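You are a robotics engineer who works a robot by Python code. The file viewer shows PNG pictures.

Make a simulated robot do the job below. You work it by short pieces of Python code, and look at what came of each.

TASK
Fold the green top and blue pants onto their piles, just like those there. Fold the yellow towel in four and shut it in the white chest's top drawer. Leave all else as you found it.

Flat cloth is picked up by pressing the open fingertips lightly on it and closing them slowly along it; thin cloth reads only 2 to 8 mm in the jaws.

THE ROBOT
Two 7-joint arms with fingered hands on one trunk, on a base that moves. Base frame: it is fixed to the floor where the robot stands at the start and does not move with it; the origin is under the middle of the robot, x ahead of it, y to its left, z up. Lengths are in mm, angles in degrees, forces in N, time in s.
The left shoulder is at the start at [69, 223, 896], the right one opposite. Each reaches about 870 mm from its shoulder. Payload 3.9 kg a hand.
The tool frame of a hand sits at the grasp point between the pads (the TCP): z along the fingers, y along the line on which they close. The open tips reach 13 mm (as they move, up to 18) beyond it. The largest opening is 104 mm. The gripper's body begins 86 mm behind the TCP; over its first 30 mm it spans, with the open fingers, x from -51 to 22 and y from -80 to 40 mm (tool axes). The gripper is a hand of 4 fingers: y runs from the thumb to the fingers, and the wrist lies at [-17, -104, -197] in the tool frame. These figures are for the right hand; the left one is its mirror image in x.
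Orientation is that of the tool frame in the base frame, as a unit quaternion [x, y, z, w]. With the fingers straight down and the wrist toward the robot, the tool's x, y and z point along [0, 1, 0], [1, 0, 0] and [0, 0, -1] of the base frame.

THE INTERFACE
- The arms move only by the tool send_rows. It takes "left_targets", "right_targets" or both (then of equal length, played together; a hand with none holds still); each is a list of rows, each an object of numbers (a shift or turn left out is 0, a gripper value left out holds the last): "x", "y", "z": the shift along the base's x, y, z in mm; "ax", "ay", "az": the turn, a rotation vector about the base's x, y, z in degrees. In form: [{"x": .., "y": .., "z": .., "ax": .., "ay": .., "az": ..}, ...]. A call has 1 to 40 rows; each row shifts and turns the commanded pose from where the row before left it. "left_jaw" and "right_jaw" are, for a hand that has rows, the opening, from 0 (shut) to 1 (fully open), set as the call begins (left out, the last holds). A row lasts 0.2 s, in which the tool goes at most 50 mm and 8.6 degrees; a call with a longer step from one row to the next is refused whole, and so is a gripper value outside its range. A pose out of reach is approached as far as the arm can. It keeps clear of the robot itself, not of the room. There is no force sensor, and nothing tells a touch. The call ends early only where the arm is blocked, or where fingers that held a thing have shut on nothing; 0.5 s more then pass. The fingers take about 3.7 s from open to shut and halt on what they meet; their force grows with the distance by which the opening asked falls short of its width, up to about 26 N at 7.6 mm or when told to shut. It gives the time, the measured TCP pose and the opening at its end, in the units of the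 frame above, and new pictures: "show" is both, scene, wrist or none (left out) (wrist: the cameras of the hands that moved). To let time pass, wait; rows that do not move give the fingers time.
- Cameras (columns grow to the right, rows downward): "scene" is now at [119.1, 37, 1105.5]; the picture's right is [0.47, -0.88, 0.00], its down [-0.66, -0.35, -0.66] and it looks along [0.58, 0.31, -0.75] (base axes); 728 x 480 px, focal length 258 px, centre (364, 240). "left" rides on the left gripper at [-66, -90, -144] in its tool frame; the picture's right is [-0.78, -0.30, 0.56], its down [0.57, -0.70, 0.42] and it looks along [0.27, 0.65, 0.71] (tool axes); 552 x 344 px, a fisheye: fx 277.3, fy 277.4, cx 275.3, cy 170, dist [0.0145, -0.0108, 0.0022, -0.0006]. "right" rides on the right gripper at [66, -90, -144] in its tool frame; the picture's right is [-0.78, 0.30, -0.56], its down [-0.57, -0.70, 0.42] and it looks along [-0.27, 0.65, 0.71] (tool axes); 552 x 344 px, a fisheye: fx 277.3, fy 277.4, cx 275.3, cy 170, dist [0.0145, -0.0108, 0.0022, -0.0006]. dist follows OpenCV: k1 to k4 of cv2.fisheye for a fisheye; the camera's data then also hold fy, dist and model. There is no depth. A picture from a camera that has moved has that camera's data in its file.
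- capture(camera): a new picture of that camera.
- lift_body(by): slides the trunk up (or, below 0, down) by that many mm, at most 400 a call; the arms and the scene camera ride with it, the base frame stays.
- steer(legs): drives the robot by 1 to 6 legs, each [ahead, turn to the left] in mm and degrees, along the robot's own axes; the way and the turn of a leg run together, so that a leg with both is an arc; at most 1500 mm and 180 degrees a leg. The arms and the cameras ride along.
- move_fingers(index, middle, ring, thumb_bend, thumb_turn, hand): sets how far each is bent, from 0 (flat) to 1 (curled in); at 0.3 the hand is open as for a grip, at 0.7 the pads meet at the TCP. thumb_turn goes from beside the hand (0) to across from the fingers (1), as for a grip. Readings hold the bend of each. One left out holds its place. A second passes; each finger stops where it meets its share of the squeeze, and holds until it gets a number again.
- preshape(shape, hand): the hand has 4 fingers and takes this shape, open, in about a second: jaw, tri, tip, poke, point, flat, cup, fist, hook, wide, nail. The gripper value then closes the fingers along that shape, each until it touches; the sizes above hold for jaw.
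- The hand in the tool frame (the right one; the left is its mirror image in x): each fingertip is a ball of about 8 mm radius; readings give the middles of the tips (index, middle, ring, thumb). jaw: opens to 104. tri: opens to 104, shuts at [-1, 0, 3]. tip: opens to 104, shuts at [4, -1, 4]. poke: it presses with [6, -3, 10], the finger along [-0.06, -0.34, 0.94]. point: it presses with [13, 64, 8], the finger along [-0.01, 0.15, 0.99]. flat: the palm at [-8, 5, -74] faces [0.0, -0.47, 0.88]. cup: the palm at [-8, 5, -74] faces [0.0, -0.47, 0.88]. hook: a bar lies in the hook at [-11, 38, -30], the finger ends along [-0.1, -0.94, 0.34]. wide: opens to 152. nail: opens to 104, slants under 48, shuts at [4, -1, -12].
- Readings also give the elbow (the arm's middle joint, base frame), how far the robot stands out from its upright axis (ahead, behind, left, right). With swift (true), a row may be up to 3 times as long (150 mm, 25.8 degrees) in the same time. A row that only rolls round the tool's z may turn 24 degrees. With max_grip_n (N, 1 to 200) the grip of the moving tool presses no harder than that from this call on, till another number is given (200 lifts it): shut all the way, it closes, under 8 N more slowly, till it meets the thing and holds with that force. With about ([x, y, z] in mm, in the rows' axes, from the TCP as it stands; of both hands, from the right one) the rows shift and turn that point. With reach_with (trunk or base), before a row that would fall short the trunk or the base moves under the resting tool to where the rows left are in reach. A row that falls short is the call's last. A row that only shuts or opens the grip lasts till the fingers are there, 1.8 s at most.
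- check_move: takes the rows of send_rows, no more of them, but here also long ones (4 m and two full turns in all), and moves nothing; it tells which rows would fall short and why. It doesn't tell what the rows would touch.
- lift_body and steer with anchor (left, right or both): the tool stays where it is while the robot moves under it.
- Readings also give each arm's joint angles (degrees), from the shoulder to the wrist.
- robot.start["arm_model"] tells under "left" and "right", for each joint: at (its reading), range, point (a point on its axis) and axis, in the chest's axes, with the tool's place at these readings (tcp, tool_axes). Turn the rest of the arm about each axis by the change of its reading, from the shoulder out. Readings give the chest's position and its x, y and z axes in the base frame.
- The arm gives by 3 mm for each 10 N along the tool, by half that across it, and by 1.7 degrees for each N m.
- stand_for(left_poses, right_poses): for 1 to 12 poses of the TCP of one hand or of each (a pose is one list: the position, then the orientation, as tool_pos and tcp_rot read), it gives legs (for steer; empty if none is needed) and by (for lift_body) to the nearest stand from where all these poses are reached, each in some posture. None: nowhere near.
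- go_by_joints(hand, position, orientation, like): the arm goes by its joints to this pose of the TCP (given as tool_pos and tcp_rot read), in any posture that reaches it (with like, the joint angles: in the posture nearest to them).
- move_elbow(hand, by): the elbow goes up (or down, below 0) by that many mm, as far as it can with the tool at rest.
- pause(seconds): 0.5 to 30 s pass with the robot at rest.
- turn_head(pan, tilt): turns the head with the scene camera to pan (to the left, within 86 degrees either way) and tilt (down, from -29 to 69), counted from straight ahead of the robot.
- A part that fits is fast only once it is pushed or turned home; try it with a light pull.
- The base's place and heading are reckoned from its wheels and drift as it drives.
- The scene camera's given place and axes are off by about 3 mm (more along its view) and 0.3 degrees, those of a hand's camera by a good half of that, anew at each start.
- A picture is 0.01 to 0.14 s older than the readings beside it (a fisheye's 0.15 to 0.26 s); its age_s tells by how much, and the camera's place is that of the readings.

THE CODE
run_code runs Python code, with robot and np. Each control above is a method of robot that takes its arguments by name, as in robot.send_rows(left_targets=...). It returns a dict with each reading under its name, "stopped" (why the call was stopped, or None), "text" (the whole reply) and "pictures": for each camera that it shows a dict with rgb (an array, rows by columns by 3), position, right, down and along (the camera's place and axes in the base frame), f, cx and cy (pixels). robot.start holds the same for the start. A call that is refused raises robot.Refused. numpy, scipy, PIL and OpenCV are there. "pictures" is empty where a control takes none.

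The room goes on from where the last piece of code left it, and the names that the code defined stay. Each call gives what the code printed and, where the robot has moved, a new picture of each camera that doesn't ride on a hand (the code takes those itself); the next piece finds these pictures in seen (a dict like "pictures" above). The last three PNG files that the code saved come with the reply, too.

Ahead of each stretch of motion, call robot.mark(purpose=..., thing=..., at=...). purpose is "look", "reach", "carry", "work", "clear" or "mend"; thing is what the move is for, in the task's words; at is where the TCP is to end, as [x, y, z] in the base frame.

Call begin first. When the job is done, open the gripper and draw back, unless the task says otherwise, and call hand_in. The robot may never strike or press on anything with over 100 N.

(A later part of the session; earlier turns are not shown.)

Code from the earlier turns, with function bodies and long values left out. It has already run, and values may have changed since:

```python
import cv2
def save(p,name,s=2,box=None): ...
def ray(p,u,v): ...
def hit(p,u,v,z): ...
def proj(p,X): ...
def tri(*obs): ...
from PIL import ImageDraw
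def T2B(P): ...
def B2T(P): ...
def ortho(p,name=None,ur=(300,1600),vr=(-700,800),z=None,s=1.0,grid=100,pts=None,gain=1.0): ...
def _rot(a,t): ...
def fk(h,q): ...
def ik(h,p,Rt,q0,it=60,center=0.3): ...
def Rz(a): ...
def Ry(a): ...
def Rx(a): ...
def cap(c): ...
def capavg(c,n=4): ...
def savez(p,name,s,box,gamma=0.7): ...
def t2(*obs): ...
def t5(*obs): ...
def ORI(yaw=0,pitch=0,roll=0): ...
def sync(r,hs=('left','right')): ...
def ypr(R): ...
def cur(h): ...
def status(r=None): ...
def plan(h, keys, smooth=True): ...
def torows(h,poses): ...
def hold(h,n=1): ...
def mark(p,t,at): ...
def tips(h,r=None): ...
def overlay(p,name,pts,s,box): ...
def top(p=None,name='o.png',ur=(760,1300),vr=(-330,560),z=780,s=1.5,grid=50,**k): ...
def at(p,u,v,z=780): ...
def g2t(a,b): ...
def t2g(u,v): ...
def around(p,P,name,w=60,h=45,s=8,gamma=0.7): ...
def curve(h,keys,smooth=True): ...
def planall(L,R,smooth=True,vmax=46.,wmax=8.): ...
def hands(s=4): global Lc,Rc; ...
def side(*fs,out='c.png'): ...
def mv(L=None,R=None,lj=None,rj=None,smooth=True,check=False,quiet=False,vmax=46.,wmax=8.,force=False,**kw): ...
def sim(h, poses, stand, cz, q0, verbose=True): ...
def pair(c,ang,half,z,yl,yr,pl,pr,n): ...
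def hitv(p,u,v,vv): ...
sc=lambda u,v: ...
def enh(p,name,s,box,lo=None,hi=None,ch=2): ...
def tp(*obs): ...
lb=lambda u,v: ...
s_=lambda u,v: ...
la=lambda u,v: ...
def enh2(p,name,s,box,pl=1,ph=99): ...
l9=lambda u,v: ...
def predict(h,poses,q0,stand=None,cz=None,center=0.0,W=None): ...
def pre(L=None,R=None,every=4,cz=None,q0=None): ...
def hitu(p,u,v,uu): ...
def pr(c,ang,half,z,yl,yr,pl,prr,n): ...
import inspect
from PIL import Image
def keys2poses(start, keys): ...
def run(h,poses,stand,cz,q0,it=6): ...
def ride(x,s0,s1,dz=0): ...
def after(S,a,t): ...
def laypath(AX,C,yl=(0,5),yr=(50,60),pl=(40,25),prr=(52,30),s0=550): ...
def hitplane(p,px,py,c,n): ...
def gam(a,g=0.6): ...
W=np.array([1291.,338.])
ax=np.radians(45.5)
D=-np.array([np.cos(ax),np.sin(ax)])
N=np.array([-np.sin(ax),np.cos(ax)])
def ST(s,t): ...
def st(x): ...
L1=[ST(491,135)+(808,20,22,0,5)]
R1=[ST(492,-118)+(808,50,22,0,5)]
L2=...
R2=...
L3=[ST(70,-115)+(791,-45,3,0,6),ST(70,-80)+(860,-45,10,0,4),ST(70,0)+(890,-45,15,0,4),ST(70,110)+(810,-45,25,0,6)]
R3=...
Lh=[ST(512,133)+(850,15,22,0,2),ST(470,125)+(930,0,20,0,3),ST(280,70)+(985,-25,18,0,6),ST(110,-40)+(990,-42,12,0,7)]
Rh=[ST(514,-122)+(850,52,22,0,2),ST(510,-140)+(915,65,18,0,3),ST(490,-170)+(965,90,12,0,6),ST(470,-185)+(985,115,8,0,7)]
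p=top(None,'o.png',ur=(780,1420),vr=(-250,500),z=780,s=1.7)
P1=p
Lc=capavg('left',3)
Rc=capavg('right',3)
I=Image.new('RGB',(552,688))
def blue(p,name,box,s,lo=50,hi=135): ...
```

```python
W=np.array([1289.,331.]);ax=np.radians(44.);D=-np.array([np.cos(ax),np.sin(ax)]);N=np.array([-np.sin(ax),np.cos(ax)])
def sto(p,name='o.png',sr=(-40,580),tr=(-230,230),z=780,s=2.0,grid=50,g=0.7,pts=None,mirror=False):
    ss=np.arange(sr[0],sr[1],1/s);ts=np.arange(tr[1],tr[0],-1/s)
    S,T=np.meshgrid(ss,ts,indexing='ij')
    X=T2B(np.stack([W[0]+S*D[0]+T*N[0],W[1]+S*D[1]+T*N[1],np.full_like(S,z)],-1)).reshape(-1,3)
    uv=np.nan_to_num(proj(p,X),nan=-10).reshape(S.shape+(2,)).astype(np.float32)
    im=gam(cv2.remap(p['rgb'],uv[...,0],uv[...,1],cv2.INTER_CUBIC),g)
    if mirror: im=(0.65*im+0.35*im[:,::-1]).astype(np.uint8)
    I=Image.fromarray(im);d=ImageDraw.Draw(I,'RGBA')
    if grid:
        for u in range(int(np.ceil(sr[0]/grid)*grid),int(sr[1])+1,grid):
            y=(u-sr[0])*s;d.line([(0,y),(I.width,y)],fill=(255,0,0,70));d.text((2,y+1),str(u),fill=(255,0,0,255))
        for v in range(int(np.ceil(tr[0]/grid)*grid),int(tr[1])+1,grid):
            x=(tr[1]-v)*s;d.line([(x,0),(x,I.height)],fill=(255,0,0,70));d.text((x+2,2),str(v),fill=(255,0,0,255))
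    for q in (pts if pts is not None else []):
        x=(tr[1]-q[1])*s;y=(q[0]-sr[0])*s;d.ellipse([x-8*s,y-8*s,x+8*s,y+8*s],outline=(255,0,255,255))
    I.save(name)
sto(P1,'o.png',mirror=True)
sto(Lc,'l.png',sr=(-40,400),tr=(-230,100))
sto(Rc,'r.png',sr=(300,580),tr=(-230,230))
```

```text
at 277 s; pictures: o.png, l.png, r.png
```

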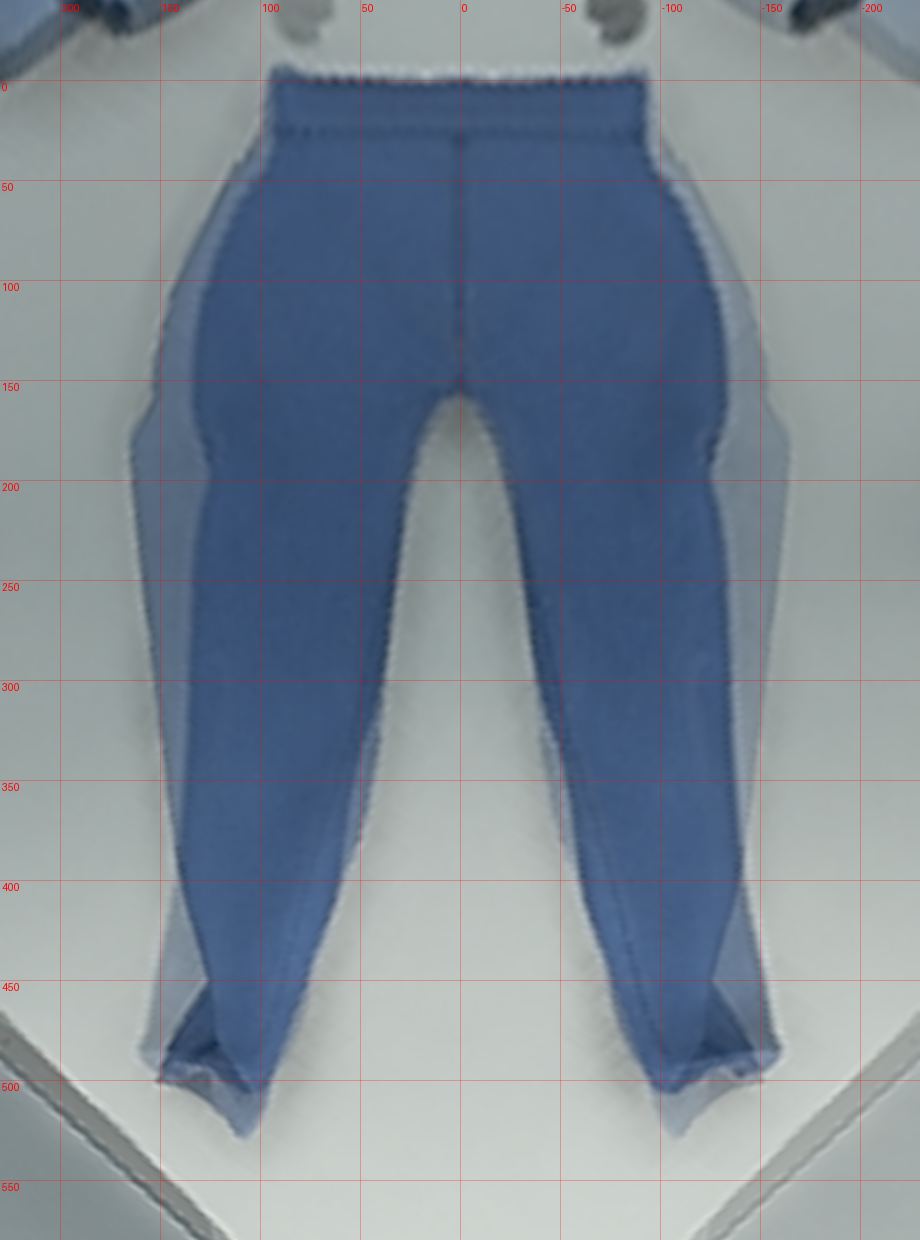

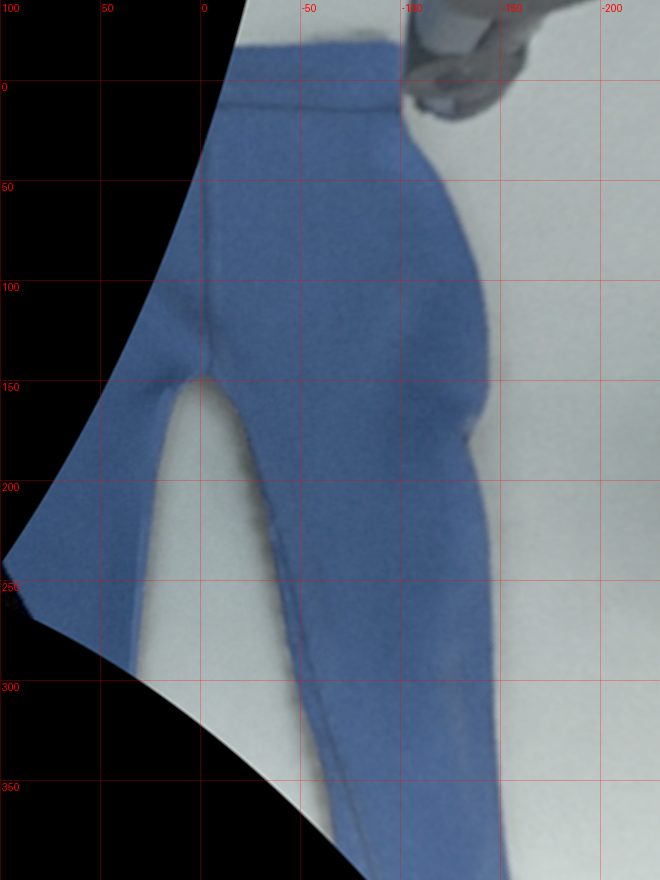

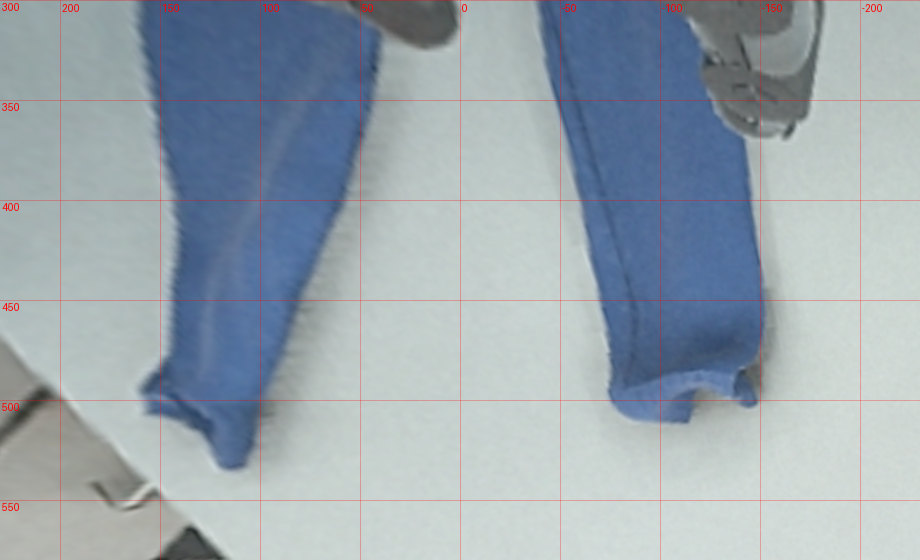

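```python
mark('reach','blue pants',ST(55,-113)+(850,))
r=robot.lift_body(by=-95);sync(r);status(r)
Lh=[ST(55,-113)+(845,-38,2,0,7)];Rh=[ST(445,-135)+(845,138,0,0,7)]
L3=[ST(55,-113)+(791,-38,2,0,3),ST(55,-90)+(791,-38,2,0,4),ST(55,-40)+(858,-42,8,0,4),ST(55,0)+(868,-46,12,0,3),ST(55,84)+(805,-54,25,0,6)]
R3=[ST(445,-135)+(791,138,0,0,3),ST(445,-110)+(791,138,0,0,4),ST(445,-45)+(878,135,-6,0,4),ST(445,0)+(888,133,-12,0,3),ST(445,114)+(805,128,-25,0,6)]
pre(L=Lh+L3,R=Rh+R3,every=4)
mv(L=Lh+L3,R=Rh+R3,check=True)
```

```text
left pos [1241.2  230.1  895. ] ypr [-41.6  12.    0.1] dcmd [0. 0. 0.] w 47.3 elbow [ 880.4  536.1 1183.1] 
     q [ 54.  63. -78. 103.  50. -20.  28.] tips [[-9.4, 32.6, 3.6], [11.2, 30.8, 4.1], [32.0, 30.6, 1.1], [-0.3, -32.4, 2.9]]
right pos [1092.3 -126.1  891.1] ypr [114.8   8.   -0. ] dcmd [0. 0. 0.] w 47.2 elbow [ 886.9 -365.5 1233. ] 
     q [ 62.  75. -94.  85. -35.  66.  62.] tips [[9.9, 30.3, 4.8], [-10.4, 30.6, 4.0], [-31.7, 31.4, -0.2], [-0.4, -33.3, 2.7]]
t 278.4 stopped None chest [ 625.4   90.  1237.7]
left 0 [1261.5  225.7  893.6] q [ 59.  60. -81.  98.  56. -22.  26.] e 0 elbow [ 900.  520. 1188.]
left 4 [1319.3  213.3  866. ] q [ 67.  45. -85.  77.  75. -28.  13.] e 0 elbow [ 951.  455. 1184.]
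left 8 [1327.9  211.5  802.6] q [ 64.  36. -85.  63.  80. -24.   4.] e 0 elbow [ 958.  418. 1149.]
left 12 [1317.6  222.3  791. ] q [ 62.  37. -85.  65.  78. -23.   5.] e 0 elbow [ 951.  428. 1144.]
left 16 [1286.7  254.2  844.5] q [ 60.  54. -83.  85.  73. -21.   8.] e 0 elbow [ 919.  497. 1176.]
left 20 [1249.4  292.8  868. ] q [ 58.  66. -81.  96.  91. -16. -13.] e 0 elbow [ 879.  541. 1202.]
left 24 [1210.9  332.7  838.9] q [ 35.  67. -55.  93. 122. -24. -60.] e 0 elbow [ 822.  562. 1152.]
left 26 [1191.1  353.2  805. ] q [ 23.  61. -41.  85. 130. -34. -80.] e 0 elbow [ 794.  554. 1106.]
right 0 [1085.4 -114.2  889.8] q [ 64.  73. -95.  86. -39.  67.  62.] e 0 elbow [ 895. -359. 1234.]
right 4 [1065.6  -80.2  864.6] q [ 66.  66. -96.  87. -49.  68.  60.] e 0 elbow [ 922. -336. 1224.]
right 8 [1062.7  -75.2  802.7] q [ 61.  59. -97.  80. -51.  65.  56.] e 0 elbow [ 932. -317. 1188.]
right 12 [1051.6  -63.7  791. ] q [ 60.  58. -97.  80. -53.  63.  57.] e 0 elbow [ 932. -315. 1179.]
right 16 [1012.2  -22.9  861.3] q [ 67.  65. -96. 101. -60.  58.  77.] e 0 elbow [ 927. -331. 1224.]
right 20 [968.9  21.9 888. ] q [ 75.  62. -98. 113. -73.  52. 102.] e 0 elbow [ 946. -312. 1247.]
right 24 [918.5  74.1 849. ] q [  79.   45. -103.  115.  -93.   48.  134.] e 0 elbow [ 990. -236. 1231.]
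right 26 [889.7 103.9 805. ] q [  77.   31. -105.  109. -104.   50.  150.] e 0 elbow [1003. -177. 1197.]
rows 27 | every row is in reach
at 278 s; pictures: scene
```

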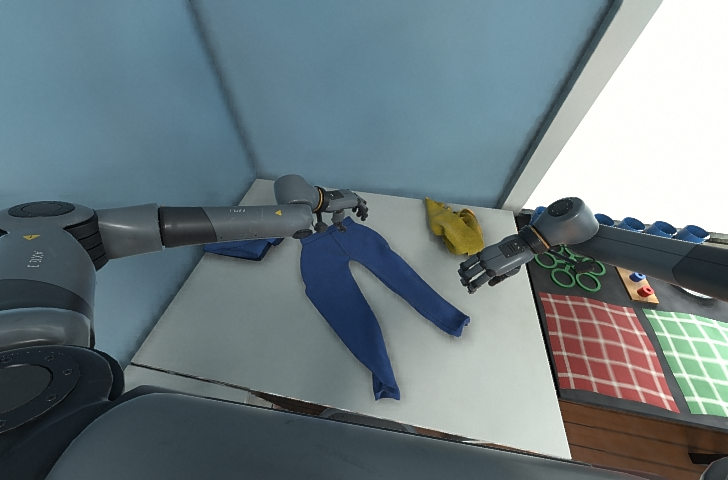

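```python
Lh=[ST(55,-113)+(830,-38,2,0,7)];Rh=[ST(445,-135)+(830,138,0,0,7)]
mv(L=Lh,R=Rh)
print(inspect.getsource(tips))
Lc=capavg('left',3);Rc=capavg('right',3)
def tipst(h): return [st(x) for x in tips(h)]
print(np.array(tipst('left')),np.array(tipst('right')))
sto(Lc,'l.png',sr=(-40,220),tr=(-200,40),s=3,pts=tipst('left'),z=782)
sto(Rc,'r.png',sr=(340,560),tr=(-220,-20),s=3,pts=tipst('right'),z=782)
side(['l.png','r.png'])
```

```text
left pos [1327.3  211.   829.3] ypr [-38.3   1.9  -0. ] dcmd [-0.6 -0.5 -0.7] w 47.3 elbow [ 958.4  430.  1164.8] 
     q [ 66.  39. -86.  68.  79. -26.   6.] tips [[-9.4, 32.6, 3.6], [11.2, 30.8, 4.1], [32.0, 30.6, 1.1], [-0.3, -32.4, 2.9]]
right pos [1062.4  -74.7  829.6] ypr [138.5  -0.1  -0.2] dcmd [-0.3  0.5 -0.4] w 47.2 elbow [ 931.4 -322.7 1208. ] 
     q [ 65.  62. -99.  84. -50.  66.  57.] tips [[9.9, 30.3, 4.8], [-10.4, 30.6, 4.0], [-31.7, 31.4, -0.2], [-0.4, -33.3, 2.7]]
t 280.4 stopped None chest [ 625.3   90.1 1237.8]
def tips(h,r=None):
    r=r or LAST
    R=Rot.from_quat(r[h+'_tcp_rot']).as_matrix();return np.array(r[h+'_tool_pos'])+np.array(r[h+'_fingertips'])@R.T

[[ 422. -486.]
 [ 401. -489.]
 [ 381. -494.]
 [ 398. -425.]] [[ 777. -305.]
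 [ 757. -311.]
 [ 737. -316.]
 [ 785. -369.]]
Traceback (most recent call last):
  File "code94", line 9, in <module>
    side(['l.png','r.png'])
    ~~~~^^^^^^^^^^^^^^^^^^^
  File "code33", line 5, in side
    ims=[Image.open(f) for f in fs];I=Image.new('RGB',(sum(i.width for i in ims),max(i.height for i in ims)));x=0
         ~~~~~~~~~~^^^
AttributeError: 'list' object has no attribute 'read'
at 280 s; pictures: scene, l.png, r.png
```

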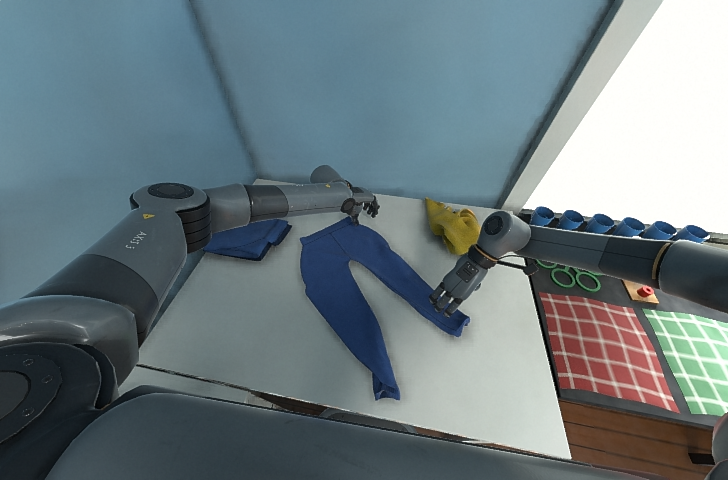

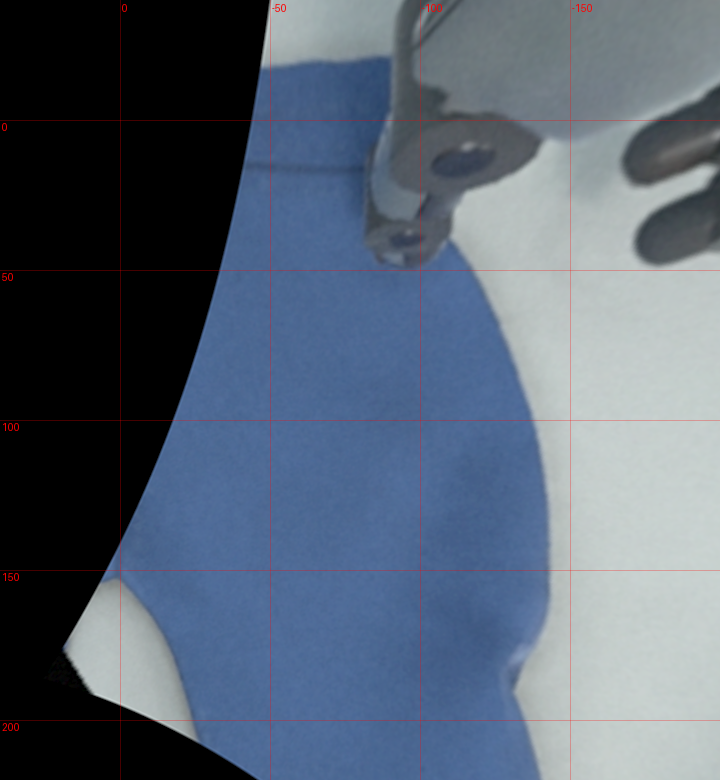

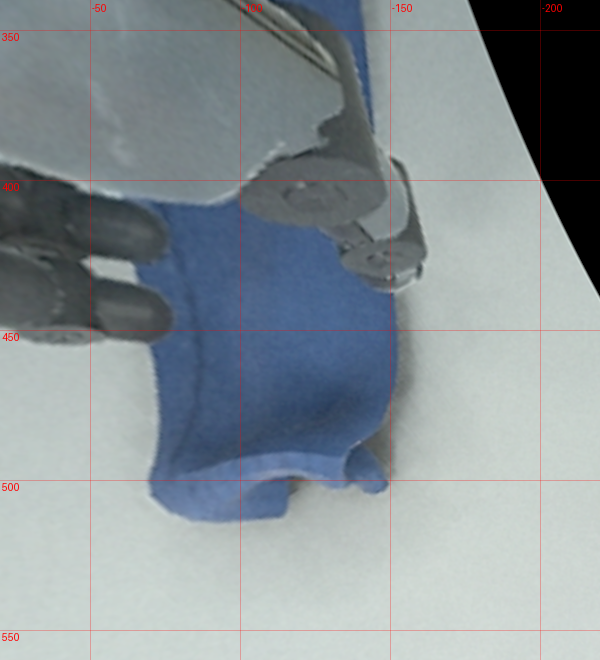

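```python
def tipst(h): return [st(B2T(x)) for x in tips(h)]
mv(L=[ST(59,-112)+(797,-36,2,0,3),ST(59,-112)+(790.5,-36,2,0,2)],R=[ST(445,-135)+(797,138,0,0,3),ST(445,-135)+(790.5,138,0,0,2)])
mark('reach','blue pants',ST(59,-92)+(790,))
mv(L=[ST(60,-92)+(790.5,-36,2,0,8),ST(60,-92)+(790.5,-36,2,0,4)],R=[ST(445,-115)+(790.5,138,0,0,8),ST(445,-115)+(790.5,138,0,0,4)],lj=0,rj=0,smooth=False)
mark('work','blue pants',ST(60,-75)+(825,))
mv(L=[ST(60,-78)+(825,-38,4,0,4)],R=[ST(445,-98)+(830,137,-3,0,4)])
hands(4)
```

```text
left pos [1324.7  208.8  797.7] ypr [-36.4   1.6   0.1] dcmd [ 0.3 -0.6  7.2] w 47.9 elbow [ 960.5  414.7 1148.8] 
     q [ 64.  35. -88.  63.  77. -23.   9.] tips [[-9.4, 32.6, 3.6], [11.2, 30.8, 4.1], [32.0, 30.6, 1.1], [0.6, -32.1, 2.4]]
right pos [1061.6  -74.8  793.4] ypr [138.4   0.1  -0.4] dcmd [-1.1  0.4  2.9] w 47.2 elbow [ 935.2 -312.6 1185. ] 
     q [ 62.  58. -99.  78. -50.  64.  54.] tips [[9.9, 30.3, 4.8], [-10.7, 30.2, 3.0], [-31.7, 31.4, -0.2], [-0.4, -33.3, 2.7]]
t 281.7 stopped None chest [ 622.7   89.6 1237.6]
left pos [1309.5  221.3  797.5] ypr [-36.    2.2  -0.1] dcmd [-0.2 -1.8  7. ] w 0.0 elbow [ 949.1  438.3 1150. ] 
     q [ 62.  40. -88.  69.  70. -22.  15.] tips [[-6.6, 2.7, 4.2], [10.7, 2.9, 4.3], [28.9, 0.6, -0.7], [-0.6, -12.1, 2.3]]
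right pos [1047.   -60.   793.9] ypr [138.4   0.2  -0.3] dcmd [-1.8  0.8  3.4] w 0.0 elbow [ 935.5 -313.3 1185.1] 
     q [ 62.  58. -99.  82. -51.  62.  57.] tips [[7.1, 5.2, 3.9], [-10.7, 6.7, 3.7], [-28.5, 0.6, 1.3], [-0.1, -11.9, 2.6]]
t 284.5 stopped None chest [ 622.8   89.8 1237.2]
left pos [1299.8  232.8  824.6] ypr [-38.3   4.   -0. ] dcmd [-0.2 -0.4 -0.4] w 0.0 elbow [ 937.3  469.  1166. ] 
     q [ 62.  47. -86.  79.  69. -22.  15.] tips [[-6.0, 4.7, 4.2], [10.7, 2.9, 4.3], [28.9, 0.6, -0.7], [-0.6, -12.1, 2.3]]
right pos [1036.7  -48.3  829.5] ypr [137.4  -3.   -0.2] dcmd [-0.3  0.3 -0.5] w 0.0 elbow [ 931.3 -324.8 1213. ] 
     q [  66.   63. -100.   92.  -55.   59.   66.] tips [[7.1, 5.2, 3.9], [-10.8, 6.4, 5.3], [-28.5, 0.6, 1.3], [0.1, -10.5, 3.1]]
t 286.1 stopped None chest [ 625.8   90.  1237.4]
at 286 s; pictures: scene, h.png
```

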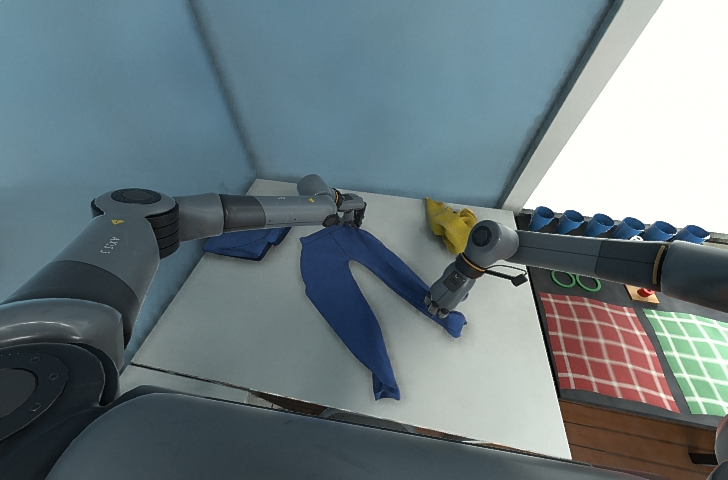

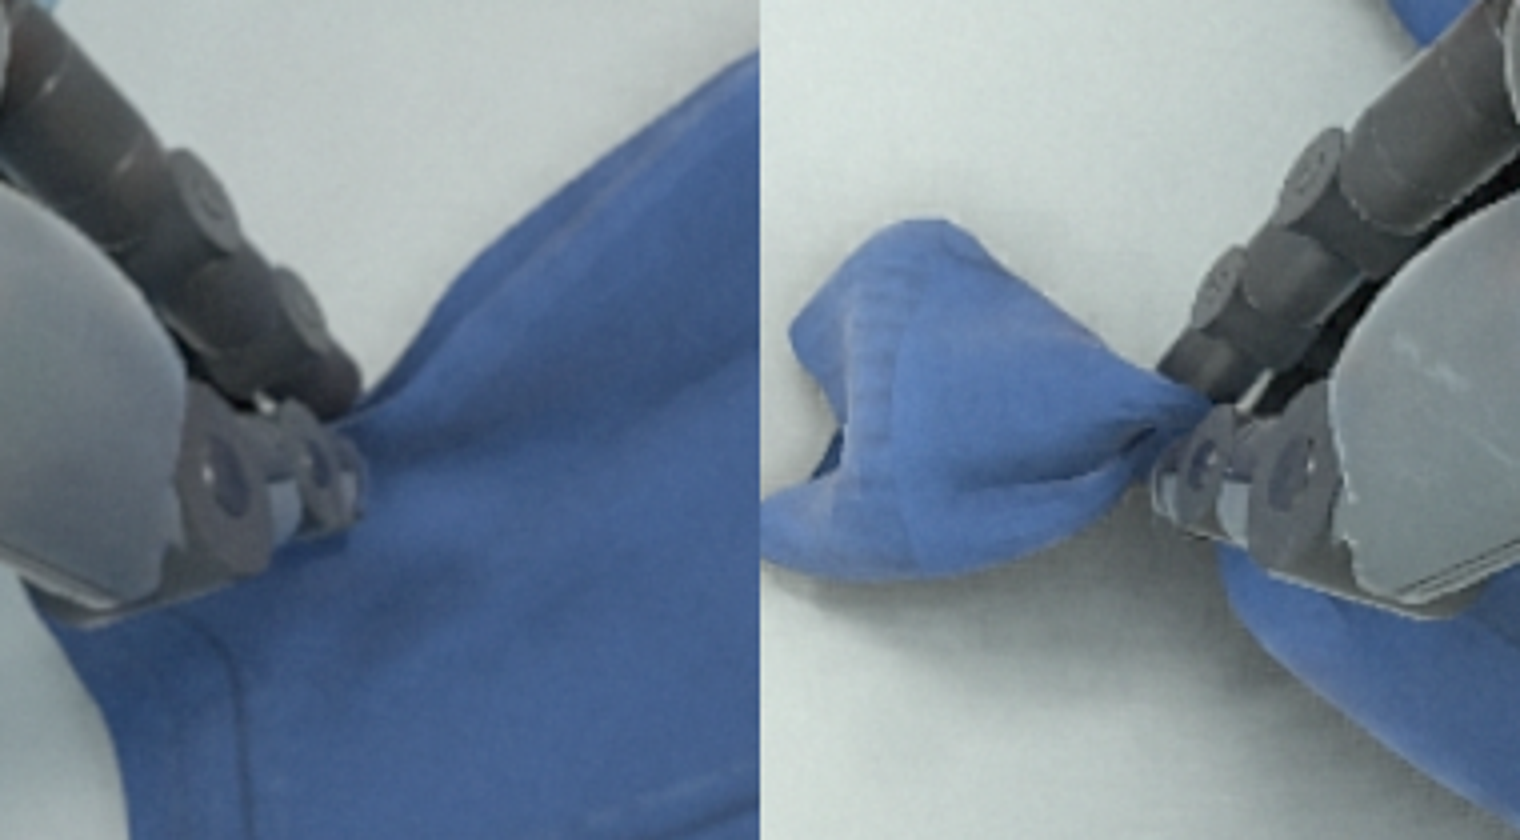

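```python
mark('work','blue pants',ST(60,80)+(815,))
L=[ST(60,-42)+(860,-42,9,0,4),ST(60,0)+(872,-46,14,0,3),ST(60,48)+(852,-50,20,0,3),ST(60,78)+(820,-54,25,0,4)]
R=[ST(445,-50)+(880,135,-8,0,4),ST(445,5)+(890,133,-14,0,3),ST(445,65)+(860,131,-20,0,3),ST(445,108)+(820,128,-25,0,4)]
mv(L=L,R=R)
p=capavg('scene');sto(p,'o.png',tr=(-100,260),z=785);hands(4)
```

```text
left pos [1191.5  345.1  819.2] ypr [-54.3  25.2   0. ] dcmd [-0.2 -0.3 -0.8] w 0.0 elbow [ 796.3  559.4 1117.8] 
     q [ 24.  63. -43.  88. 131. -32. -78.] tips [[-6.0, 4.7, 4.2], [10.7, 2.9, 4.3], [28.9, 0.6, -0.7], [-0.2, -11.0, 3.1]]
right pos [892.8  99.4 819.7] ypr [128.4 -24.5   0. ] dcmd [-1.1 -0.2 -0.3] w 0.0 elbow [1011.5 -164.6 1237. ] 
     q [  86.   31. -110.  111.  -98.   44.  150.] tips [[7.0, 5.8, 4.0], [-10.8, 6.4, 5.3], [-28.5, 0.6, 1.3], [-1.1, -11.3, 3.5]]
t 289.7 stopped None chest [ 625.6   89.8 1237.6]
at 290 s; pictures: scene, o.png, h.png
```

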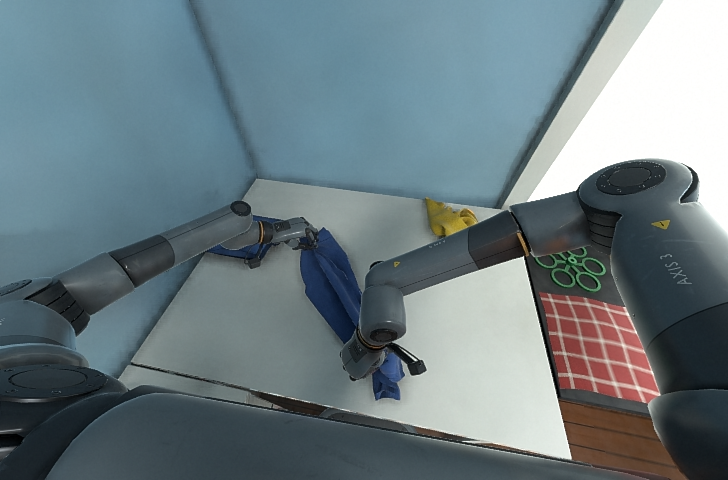

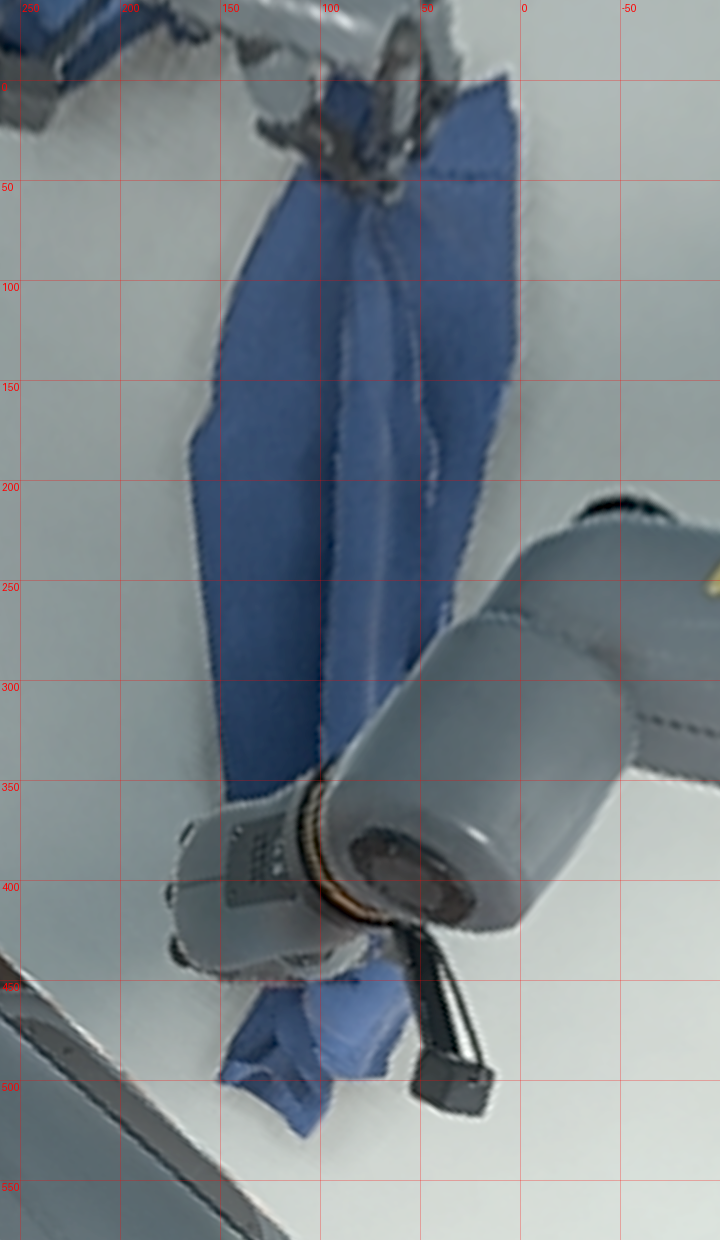

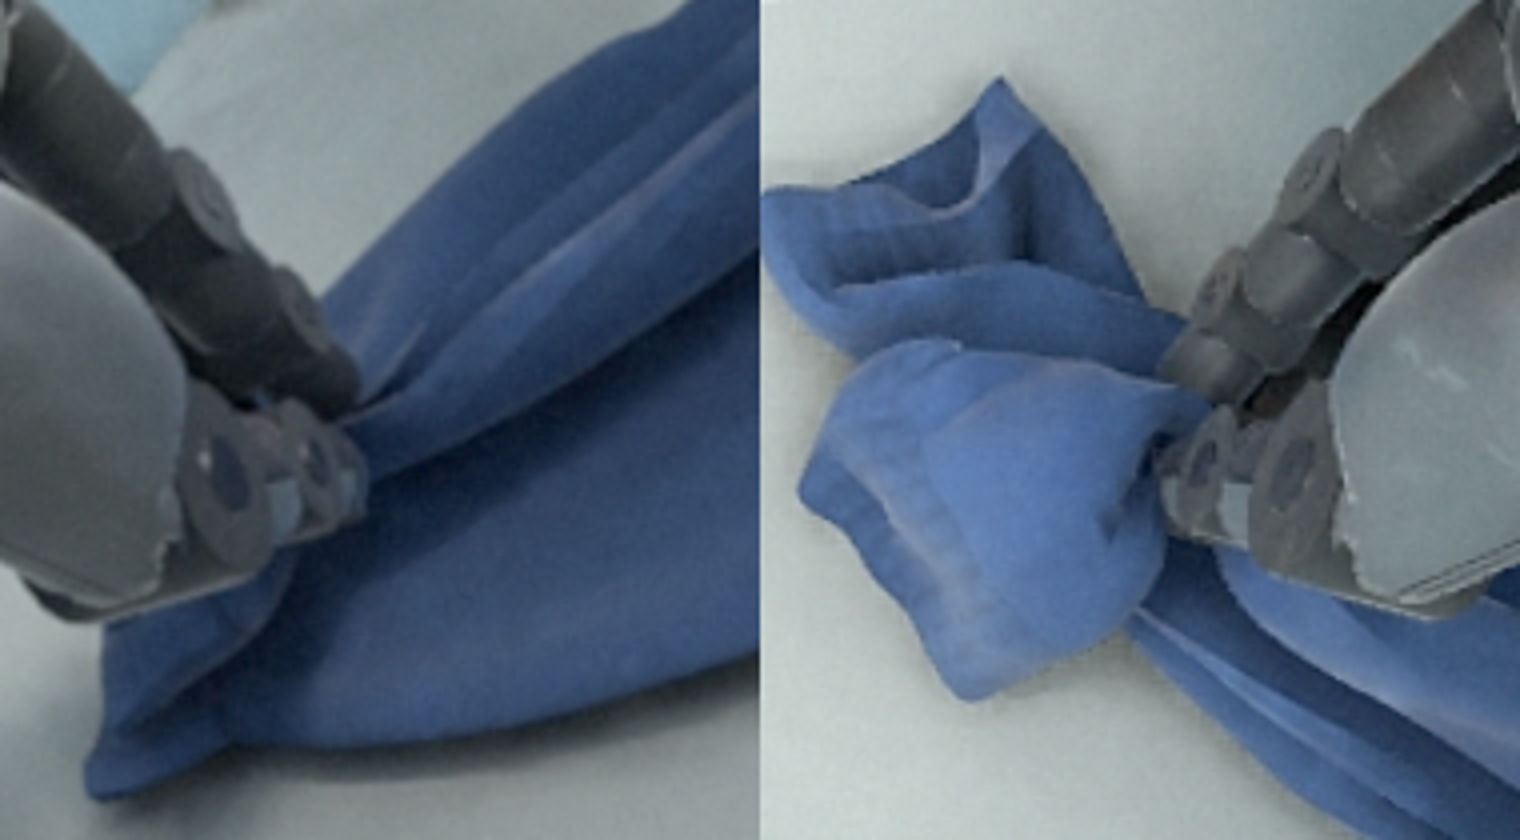

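```python
def both(g=0.65,s=2.5):
    I=Image.new('RGB',(552,688));I.paste(Image.fromarray(gam(Lc['rgb'],g)),(0,0));I.paste(Image.fromarray(gam(Rc['rgb'],g)),(0,344));I.resize((int(552*s),int(688*s)),Image.BICUBIC).save('h.png')
both();blue(p,'s.png',(285,215,425,410),7,45,140)
```

```text
at 290 s; pictures: h.png, s.png
```

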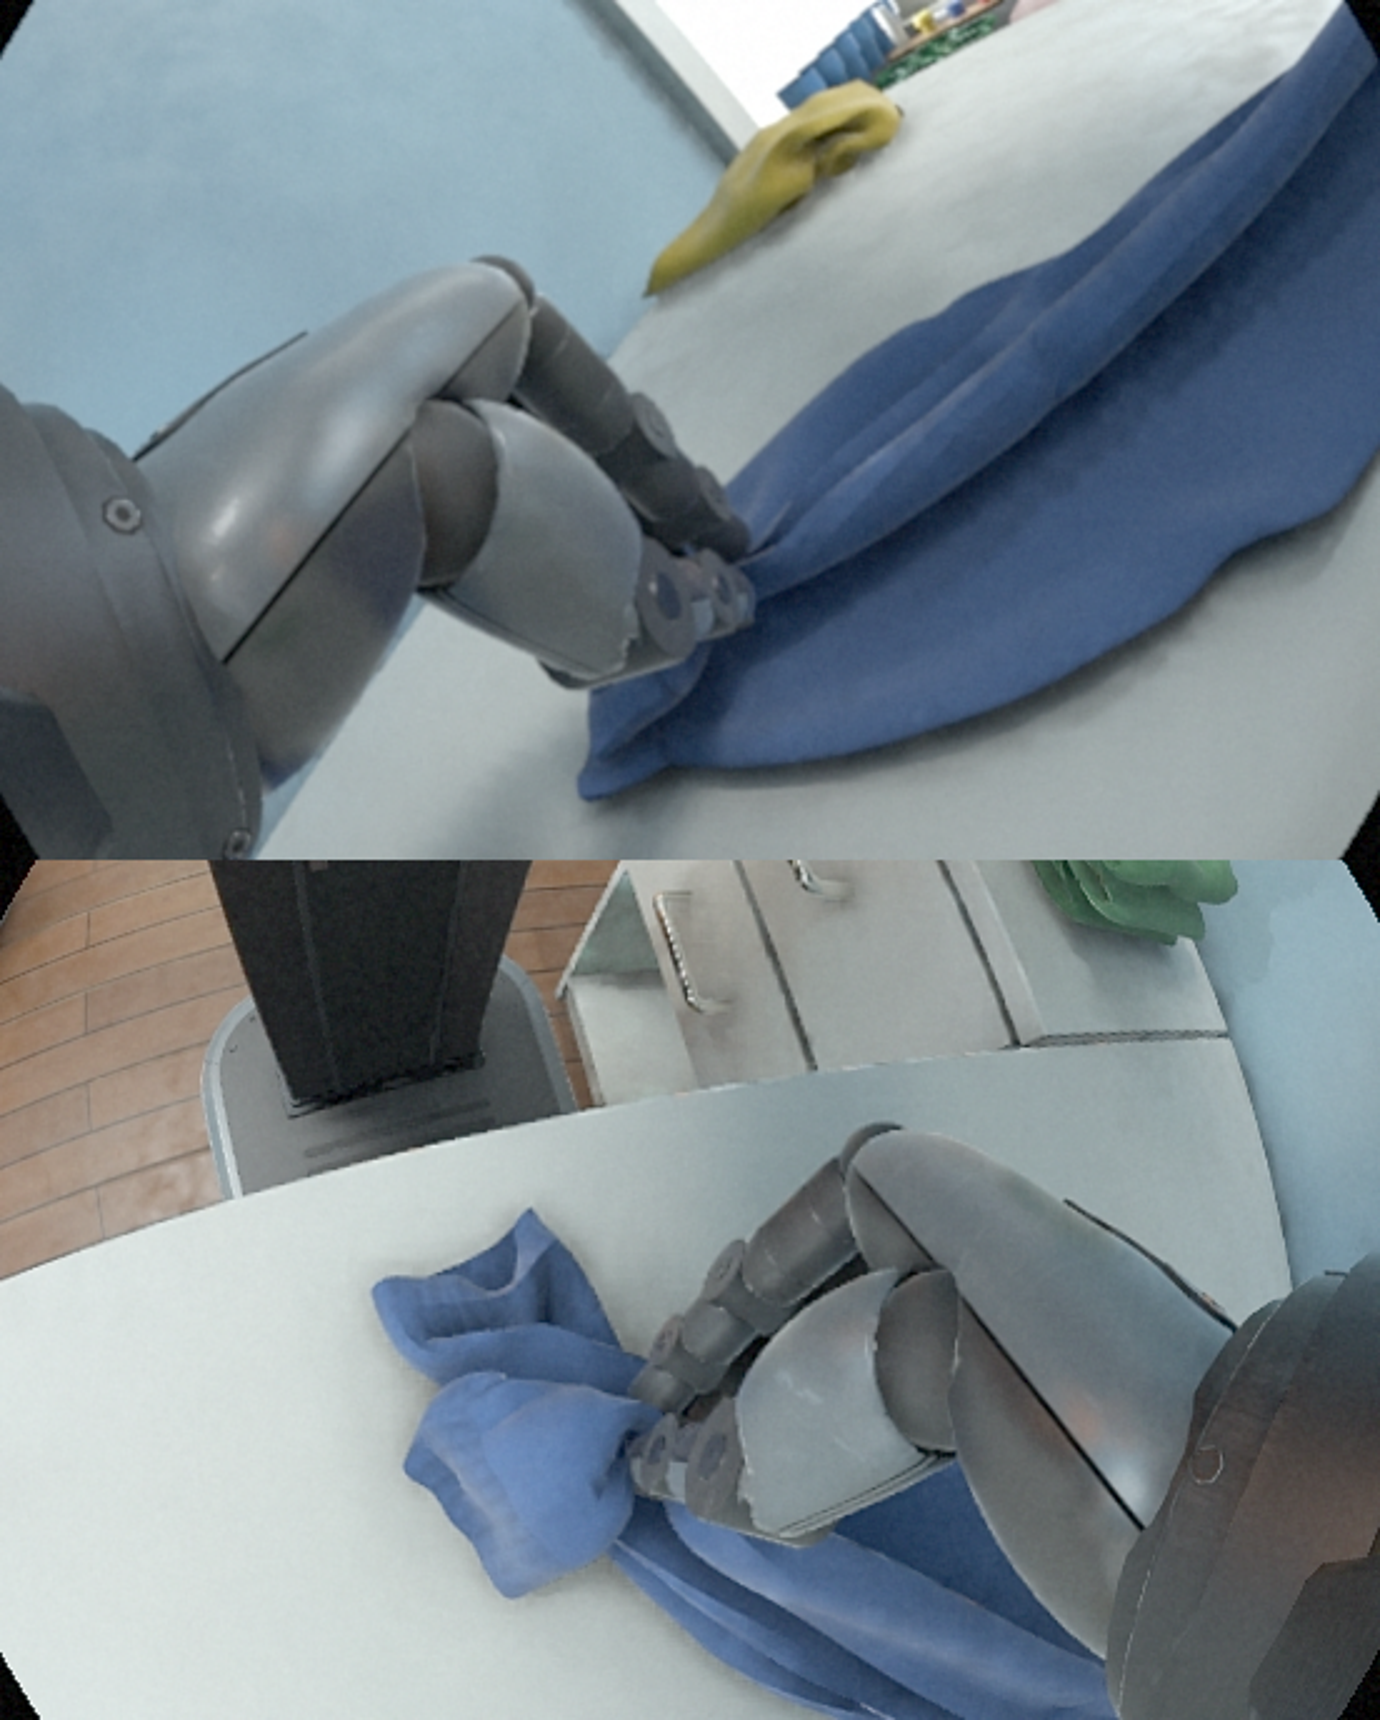

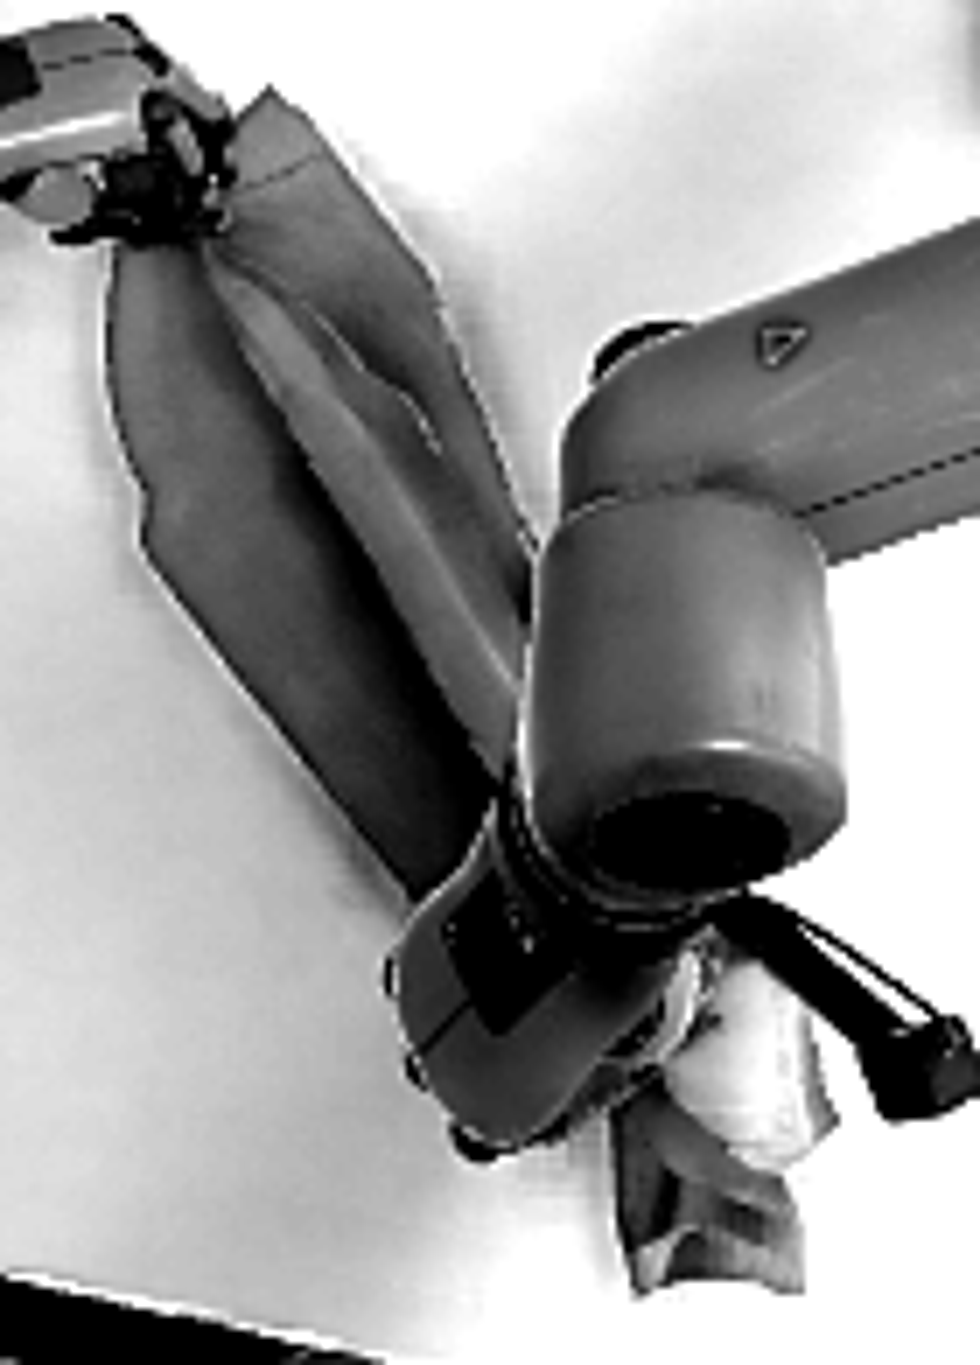

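```python
L=[ST(58,84)+(809,-52,18,0,4)];R=[ST(447,130)+(813,128,-18,0,4)]
mv(L=L,R=R,quiet=True)
mark('work','blue pants',ST(58,160)+(806,))
L=[ST(58,86)+(807,-50,6,0,5),ST(58,100)+(806,-48,0,0,4),ST(60,165)+(806,-46,0,0,6),ST(90,170)+(850,-46,3,0,3),ST(150,100)+(880,-46,5,0,4)]
R=[ST(447,131)+(810,130,-6,0,5),ST(447,140)+(808,132,0,0,4),ST(447,190)+(808,134,0,0,6),ST(430,190)+(855,134,0,0,3),ST(400,90)+(885,134,0,0,4)]
pre(L=L,R=R,every=5)
mv(L=L,R=R,lj=0.35,rj=0.35)
p=capavg('scene');sto(p,'o.png',tr=(-100,260),z=785);Lc=capavg('left',3);Rc=capavg('right',3);both()
```

```text
left 0 [1188.8  351.2  808.5] q [ 35.  69. -60.  93. 119. -24. -58.] e 0 elbow [ 819.  565. 1155.]
left 5 [1186.4  353.8  806.7] q [ 49.  71. -78.  97.  98. -21. -28.] e 0 elbow [ 847.  560. 1189.]
left 10 [1166.1  377.6  806. ] q [ 49.  74. -81. 101.  91. -22. -20.] e 0 elbow [ 836.  569. 1202.]
left 15 [1121.1  405.5  815.2] q [ 45.  84. -80. 110.  91. -18. -21.] e 0 elbow [ 797.  588. 1227.]
left 20 [1108.5  329.9  875.3] q [ 42.  88. -76. 124.  62. -18.  11.] e 0 elbow [ 781.  594. 1238.]
left 21 [1111.6  298.7  880. ] q [ 41.  84. -74. 125.  53. -21.  19.] e 0 elbow [ 789.  591. 1222.]
right 0 [877.1 114.  812.4] q [  80.   35. -109.  111.  -94.   38.  141.] e 0 elbow [1003. -191. 1213.]
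right 5 [875.8 115.4 809.4] q [  69.   42. -105.  108.  -81.   36.  116.] e 0 elbow [ 979. -241. 1177.]
right 10 [859.1 130.7 808. ] q [  65.   41. -103.  107.  -79.   37.  110.] e 0 elbow [ 972. -240. 1156.]
right 15 [837.2 162.3 817.9] q [  66.   35. -102.  107.  -82.   37.  118.] e 0 elbow [ 983. -209. 1152.]
right 20 [906.9 138.4 880.7] q [ 69.  45. -94. 108. -71.  48. 108.] e 0 elbow [ 978. -249. 1187.]
right 21 [938.7 117.9 885. ] q [ 68.  48. -92. 106. -67.  51. 102.] e 0 elbow [ 970. -266. 1191.]
left pos [1111.3  299.9  879.1] ypr [-46.4   5.3   0. ] dcmd [-0.3  1.2 -0.9] w 36.2 elbow [ 792.1  590.2 1227.2] 
     q [ 43.  85. -77. 125.  52. -20.  20.] tips [[-8.8, 25.6, 3.9], [11.6, 25.7, 3.5], [32.2, 25.8, 0.5], [0.4, -26.8, 2.1]]
right pos [937.8 117.9 884.9] ypr [134.2  -0.1   0.1] dcmd [-0.9  0.  -0.1] w 38.0 elbow [ 975.5 -261.7 1206. ] 
     q [ 72.  48. -96. 106. -64.  49. 100.] tips [[8.4, 25.7, 4.2], [-11.4, 27.1, 3.6], [-32.4, 25.3, 0.1], [0.0, -27.1, 2.9]]
t 296.0 stopped None chest [ 625.3   90.9 1238. ]
at 296 s; pictures: scene, o.png, h.png
```

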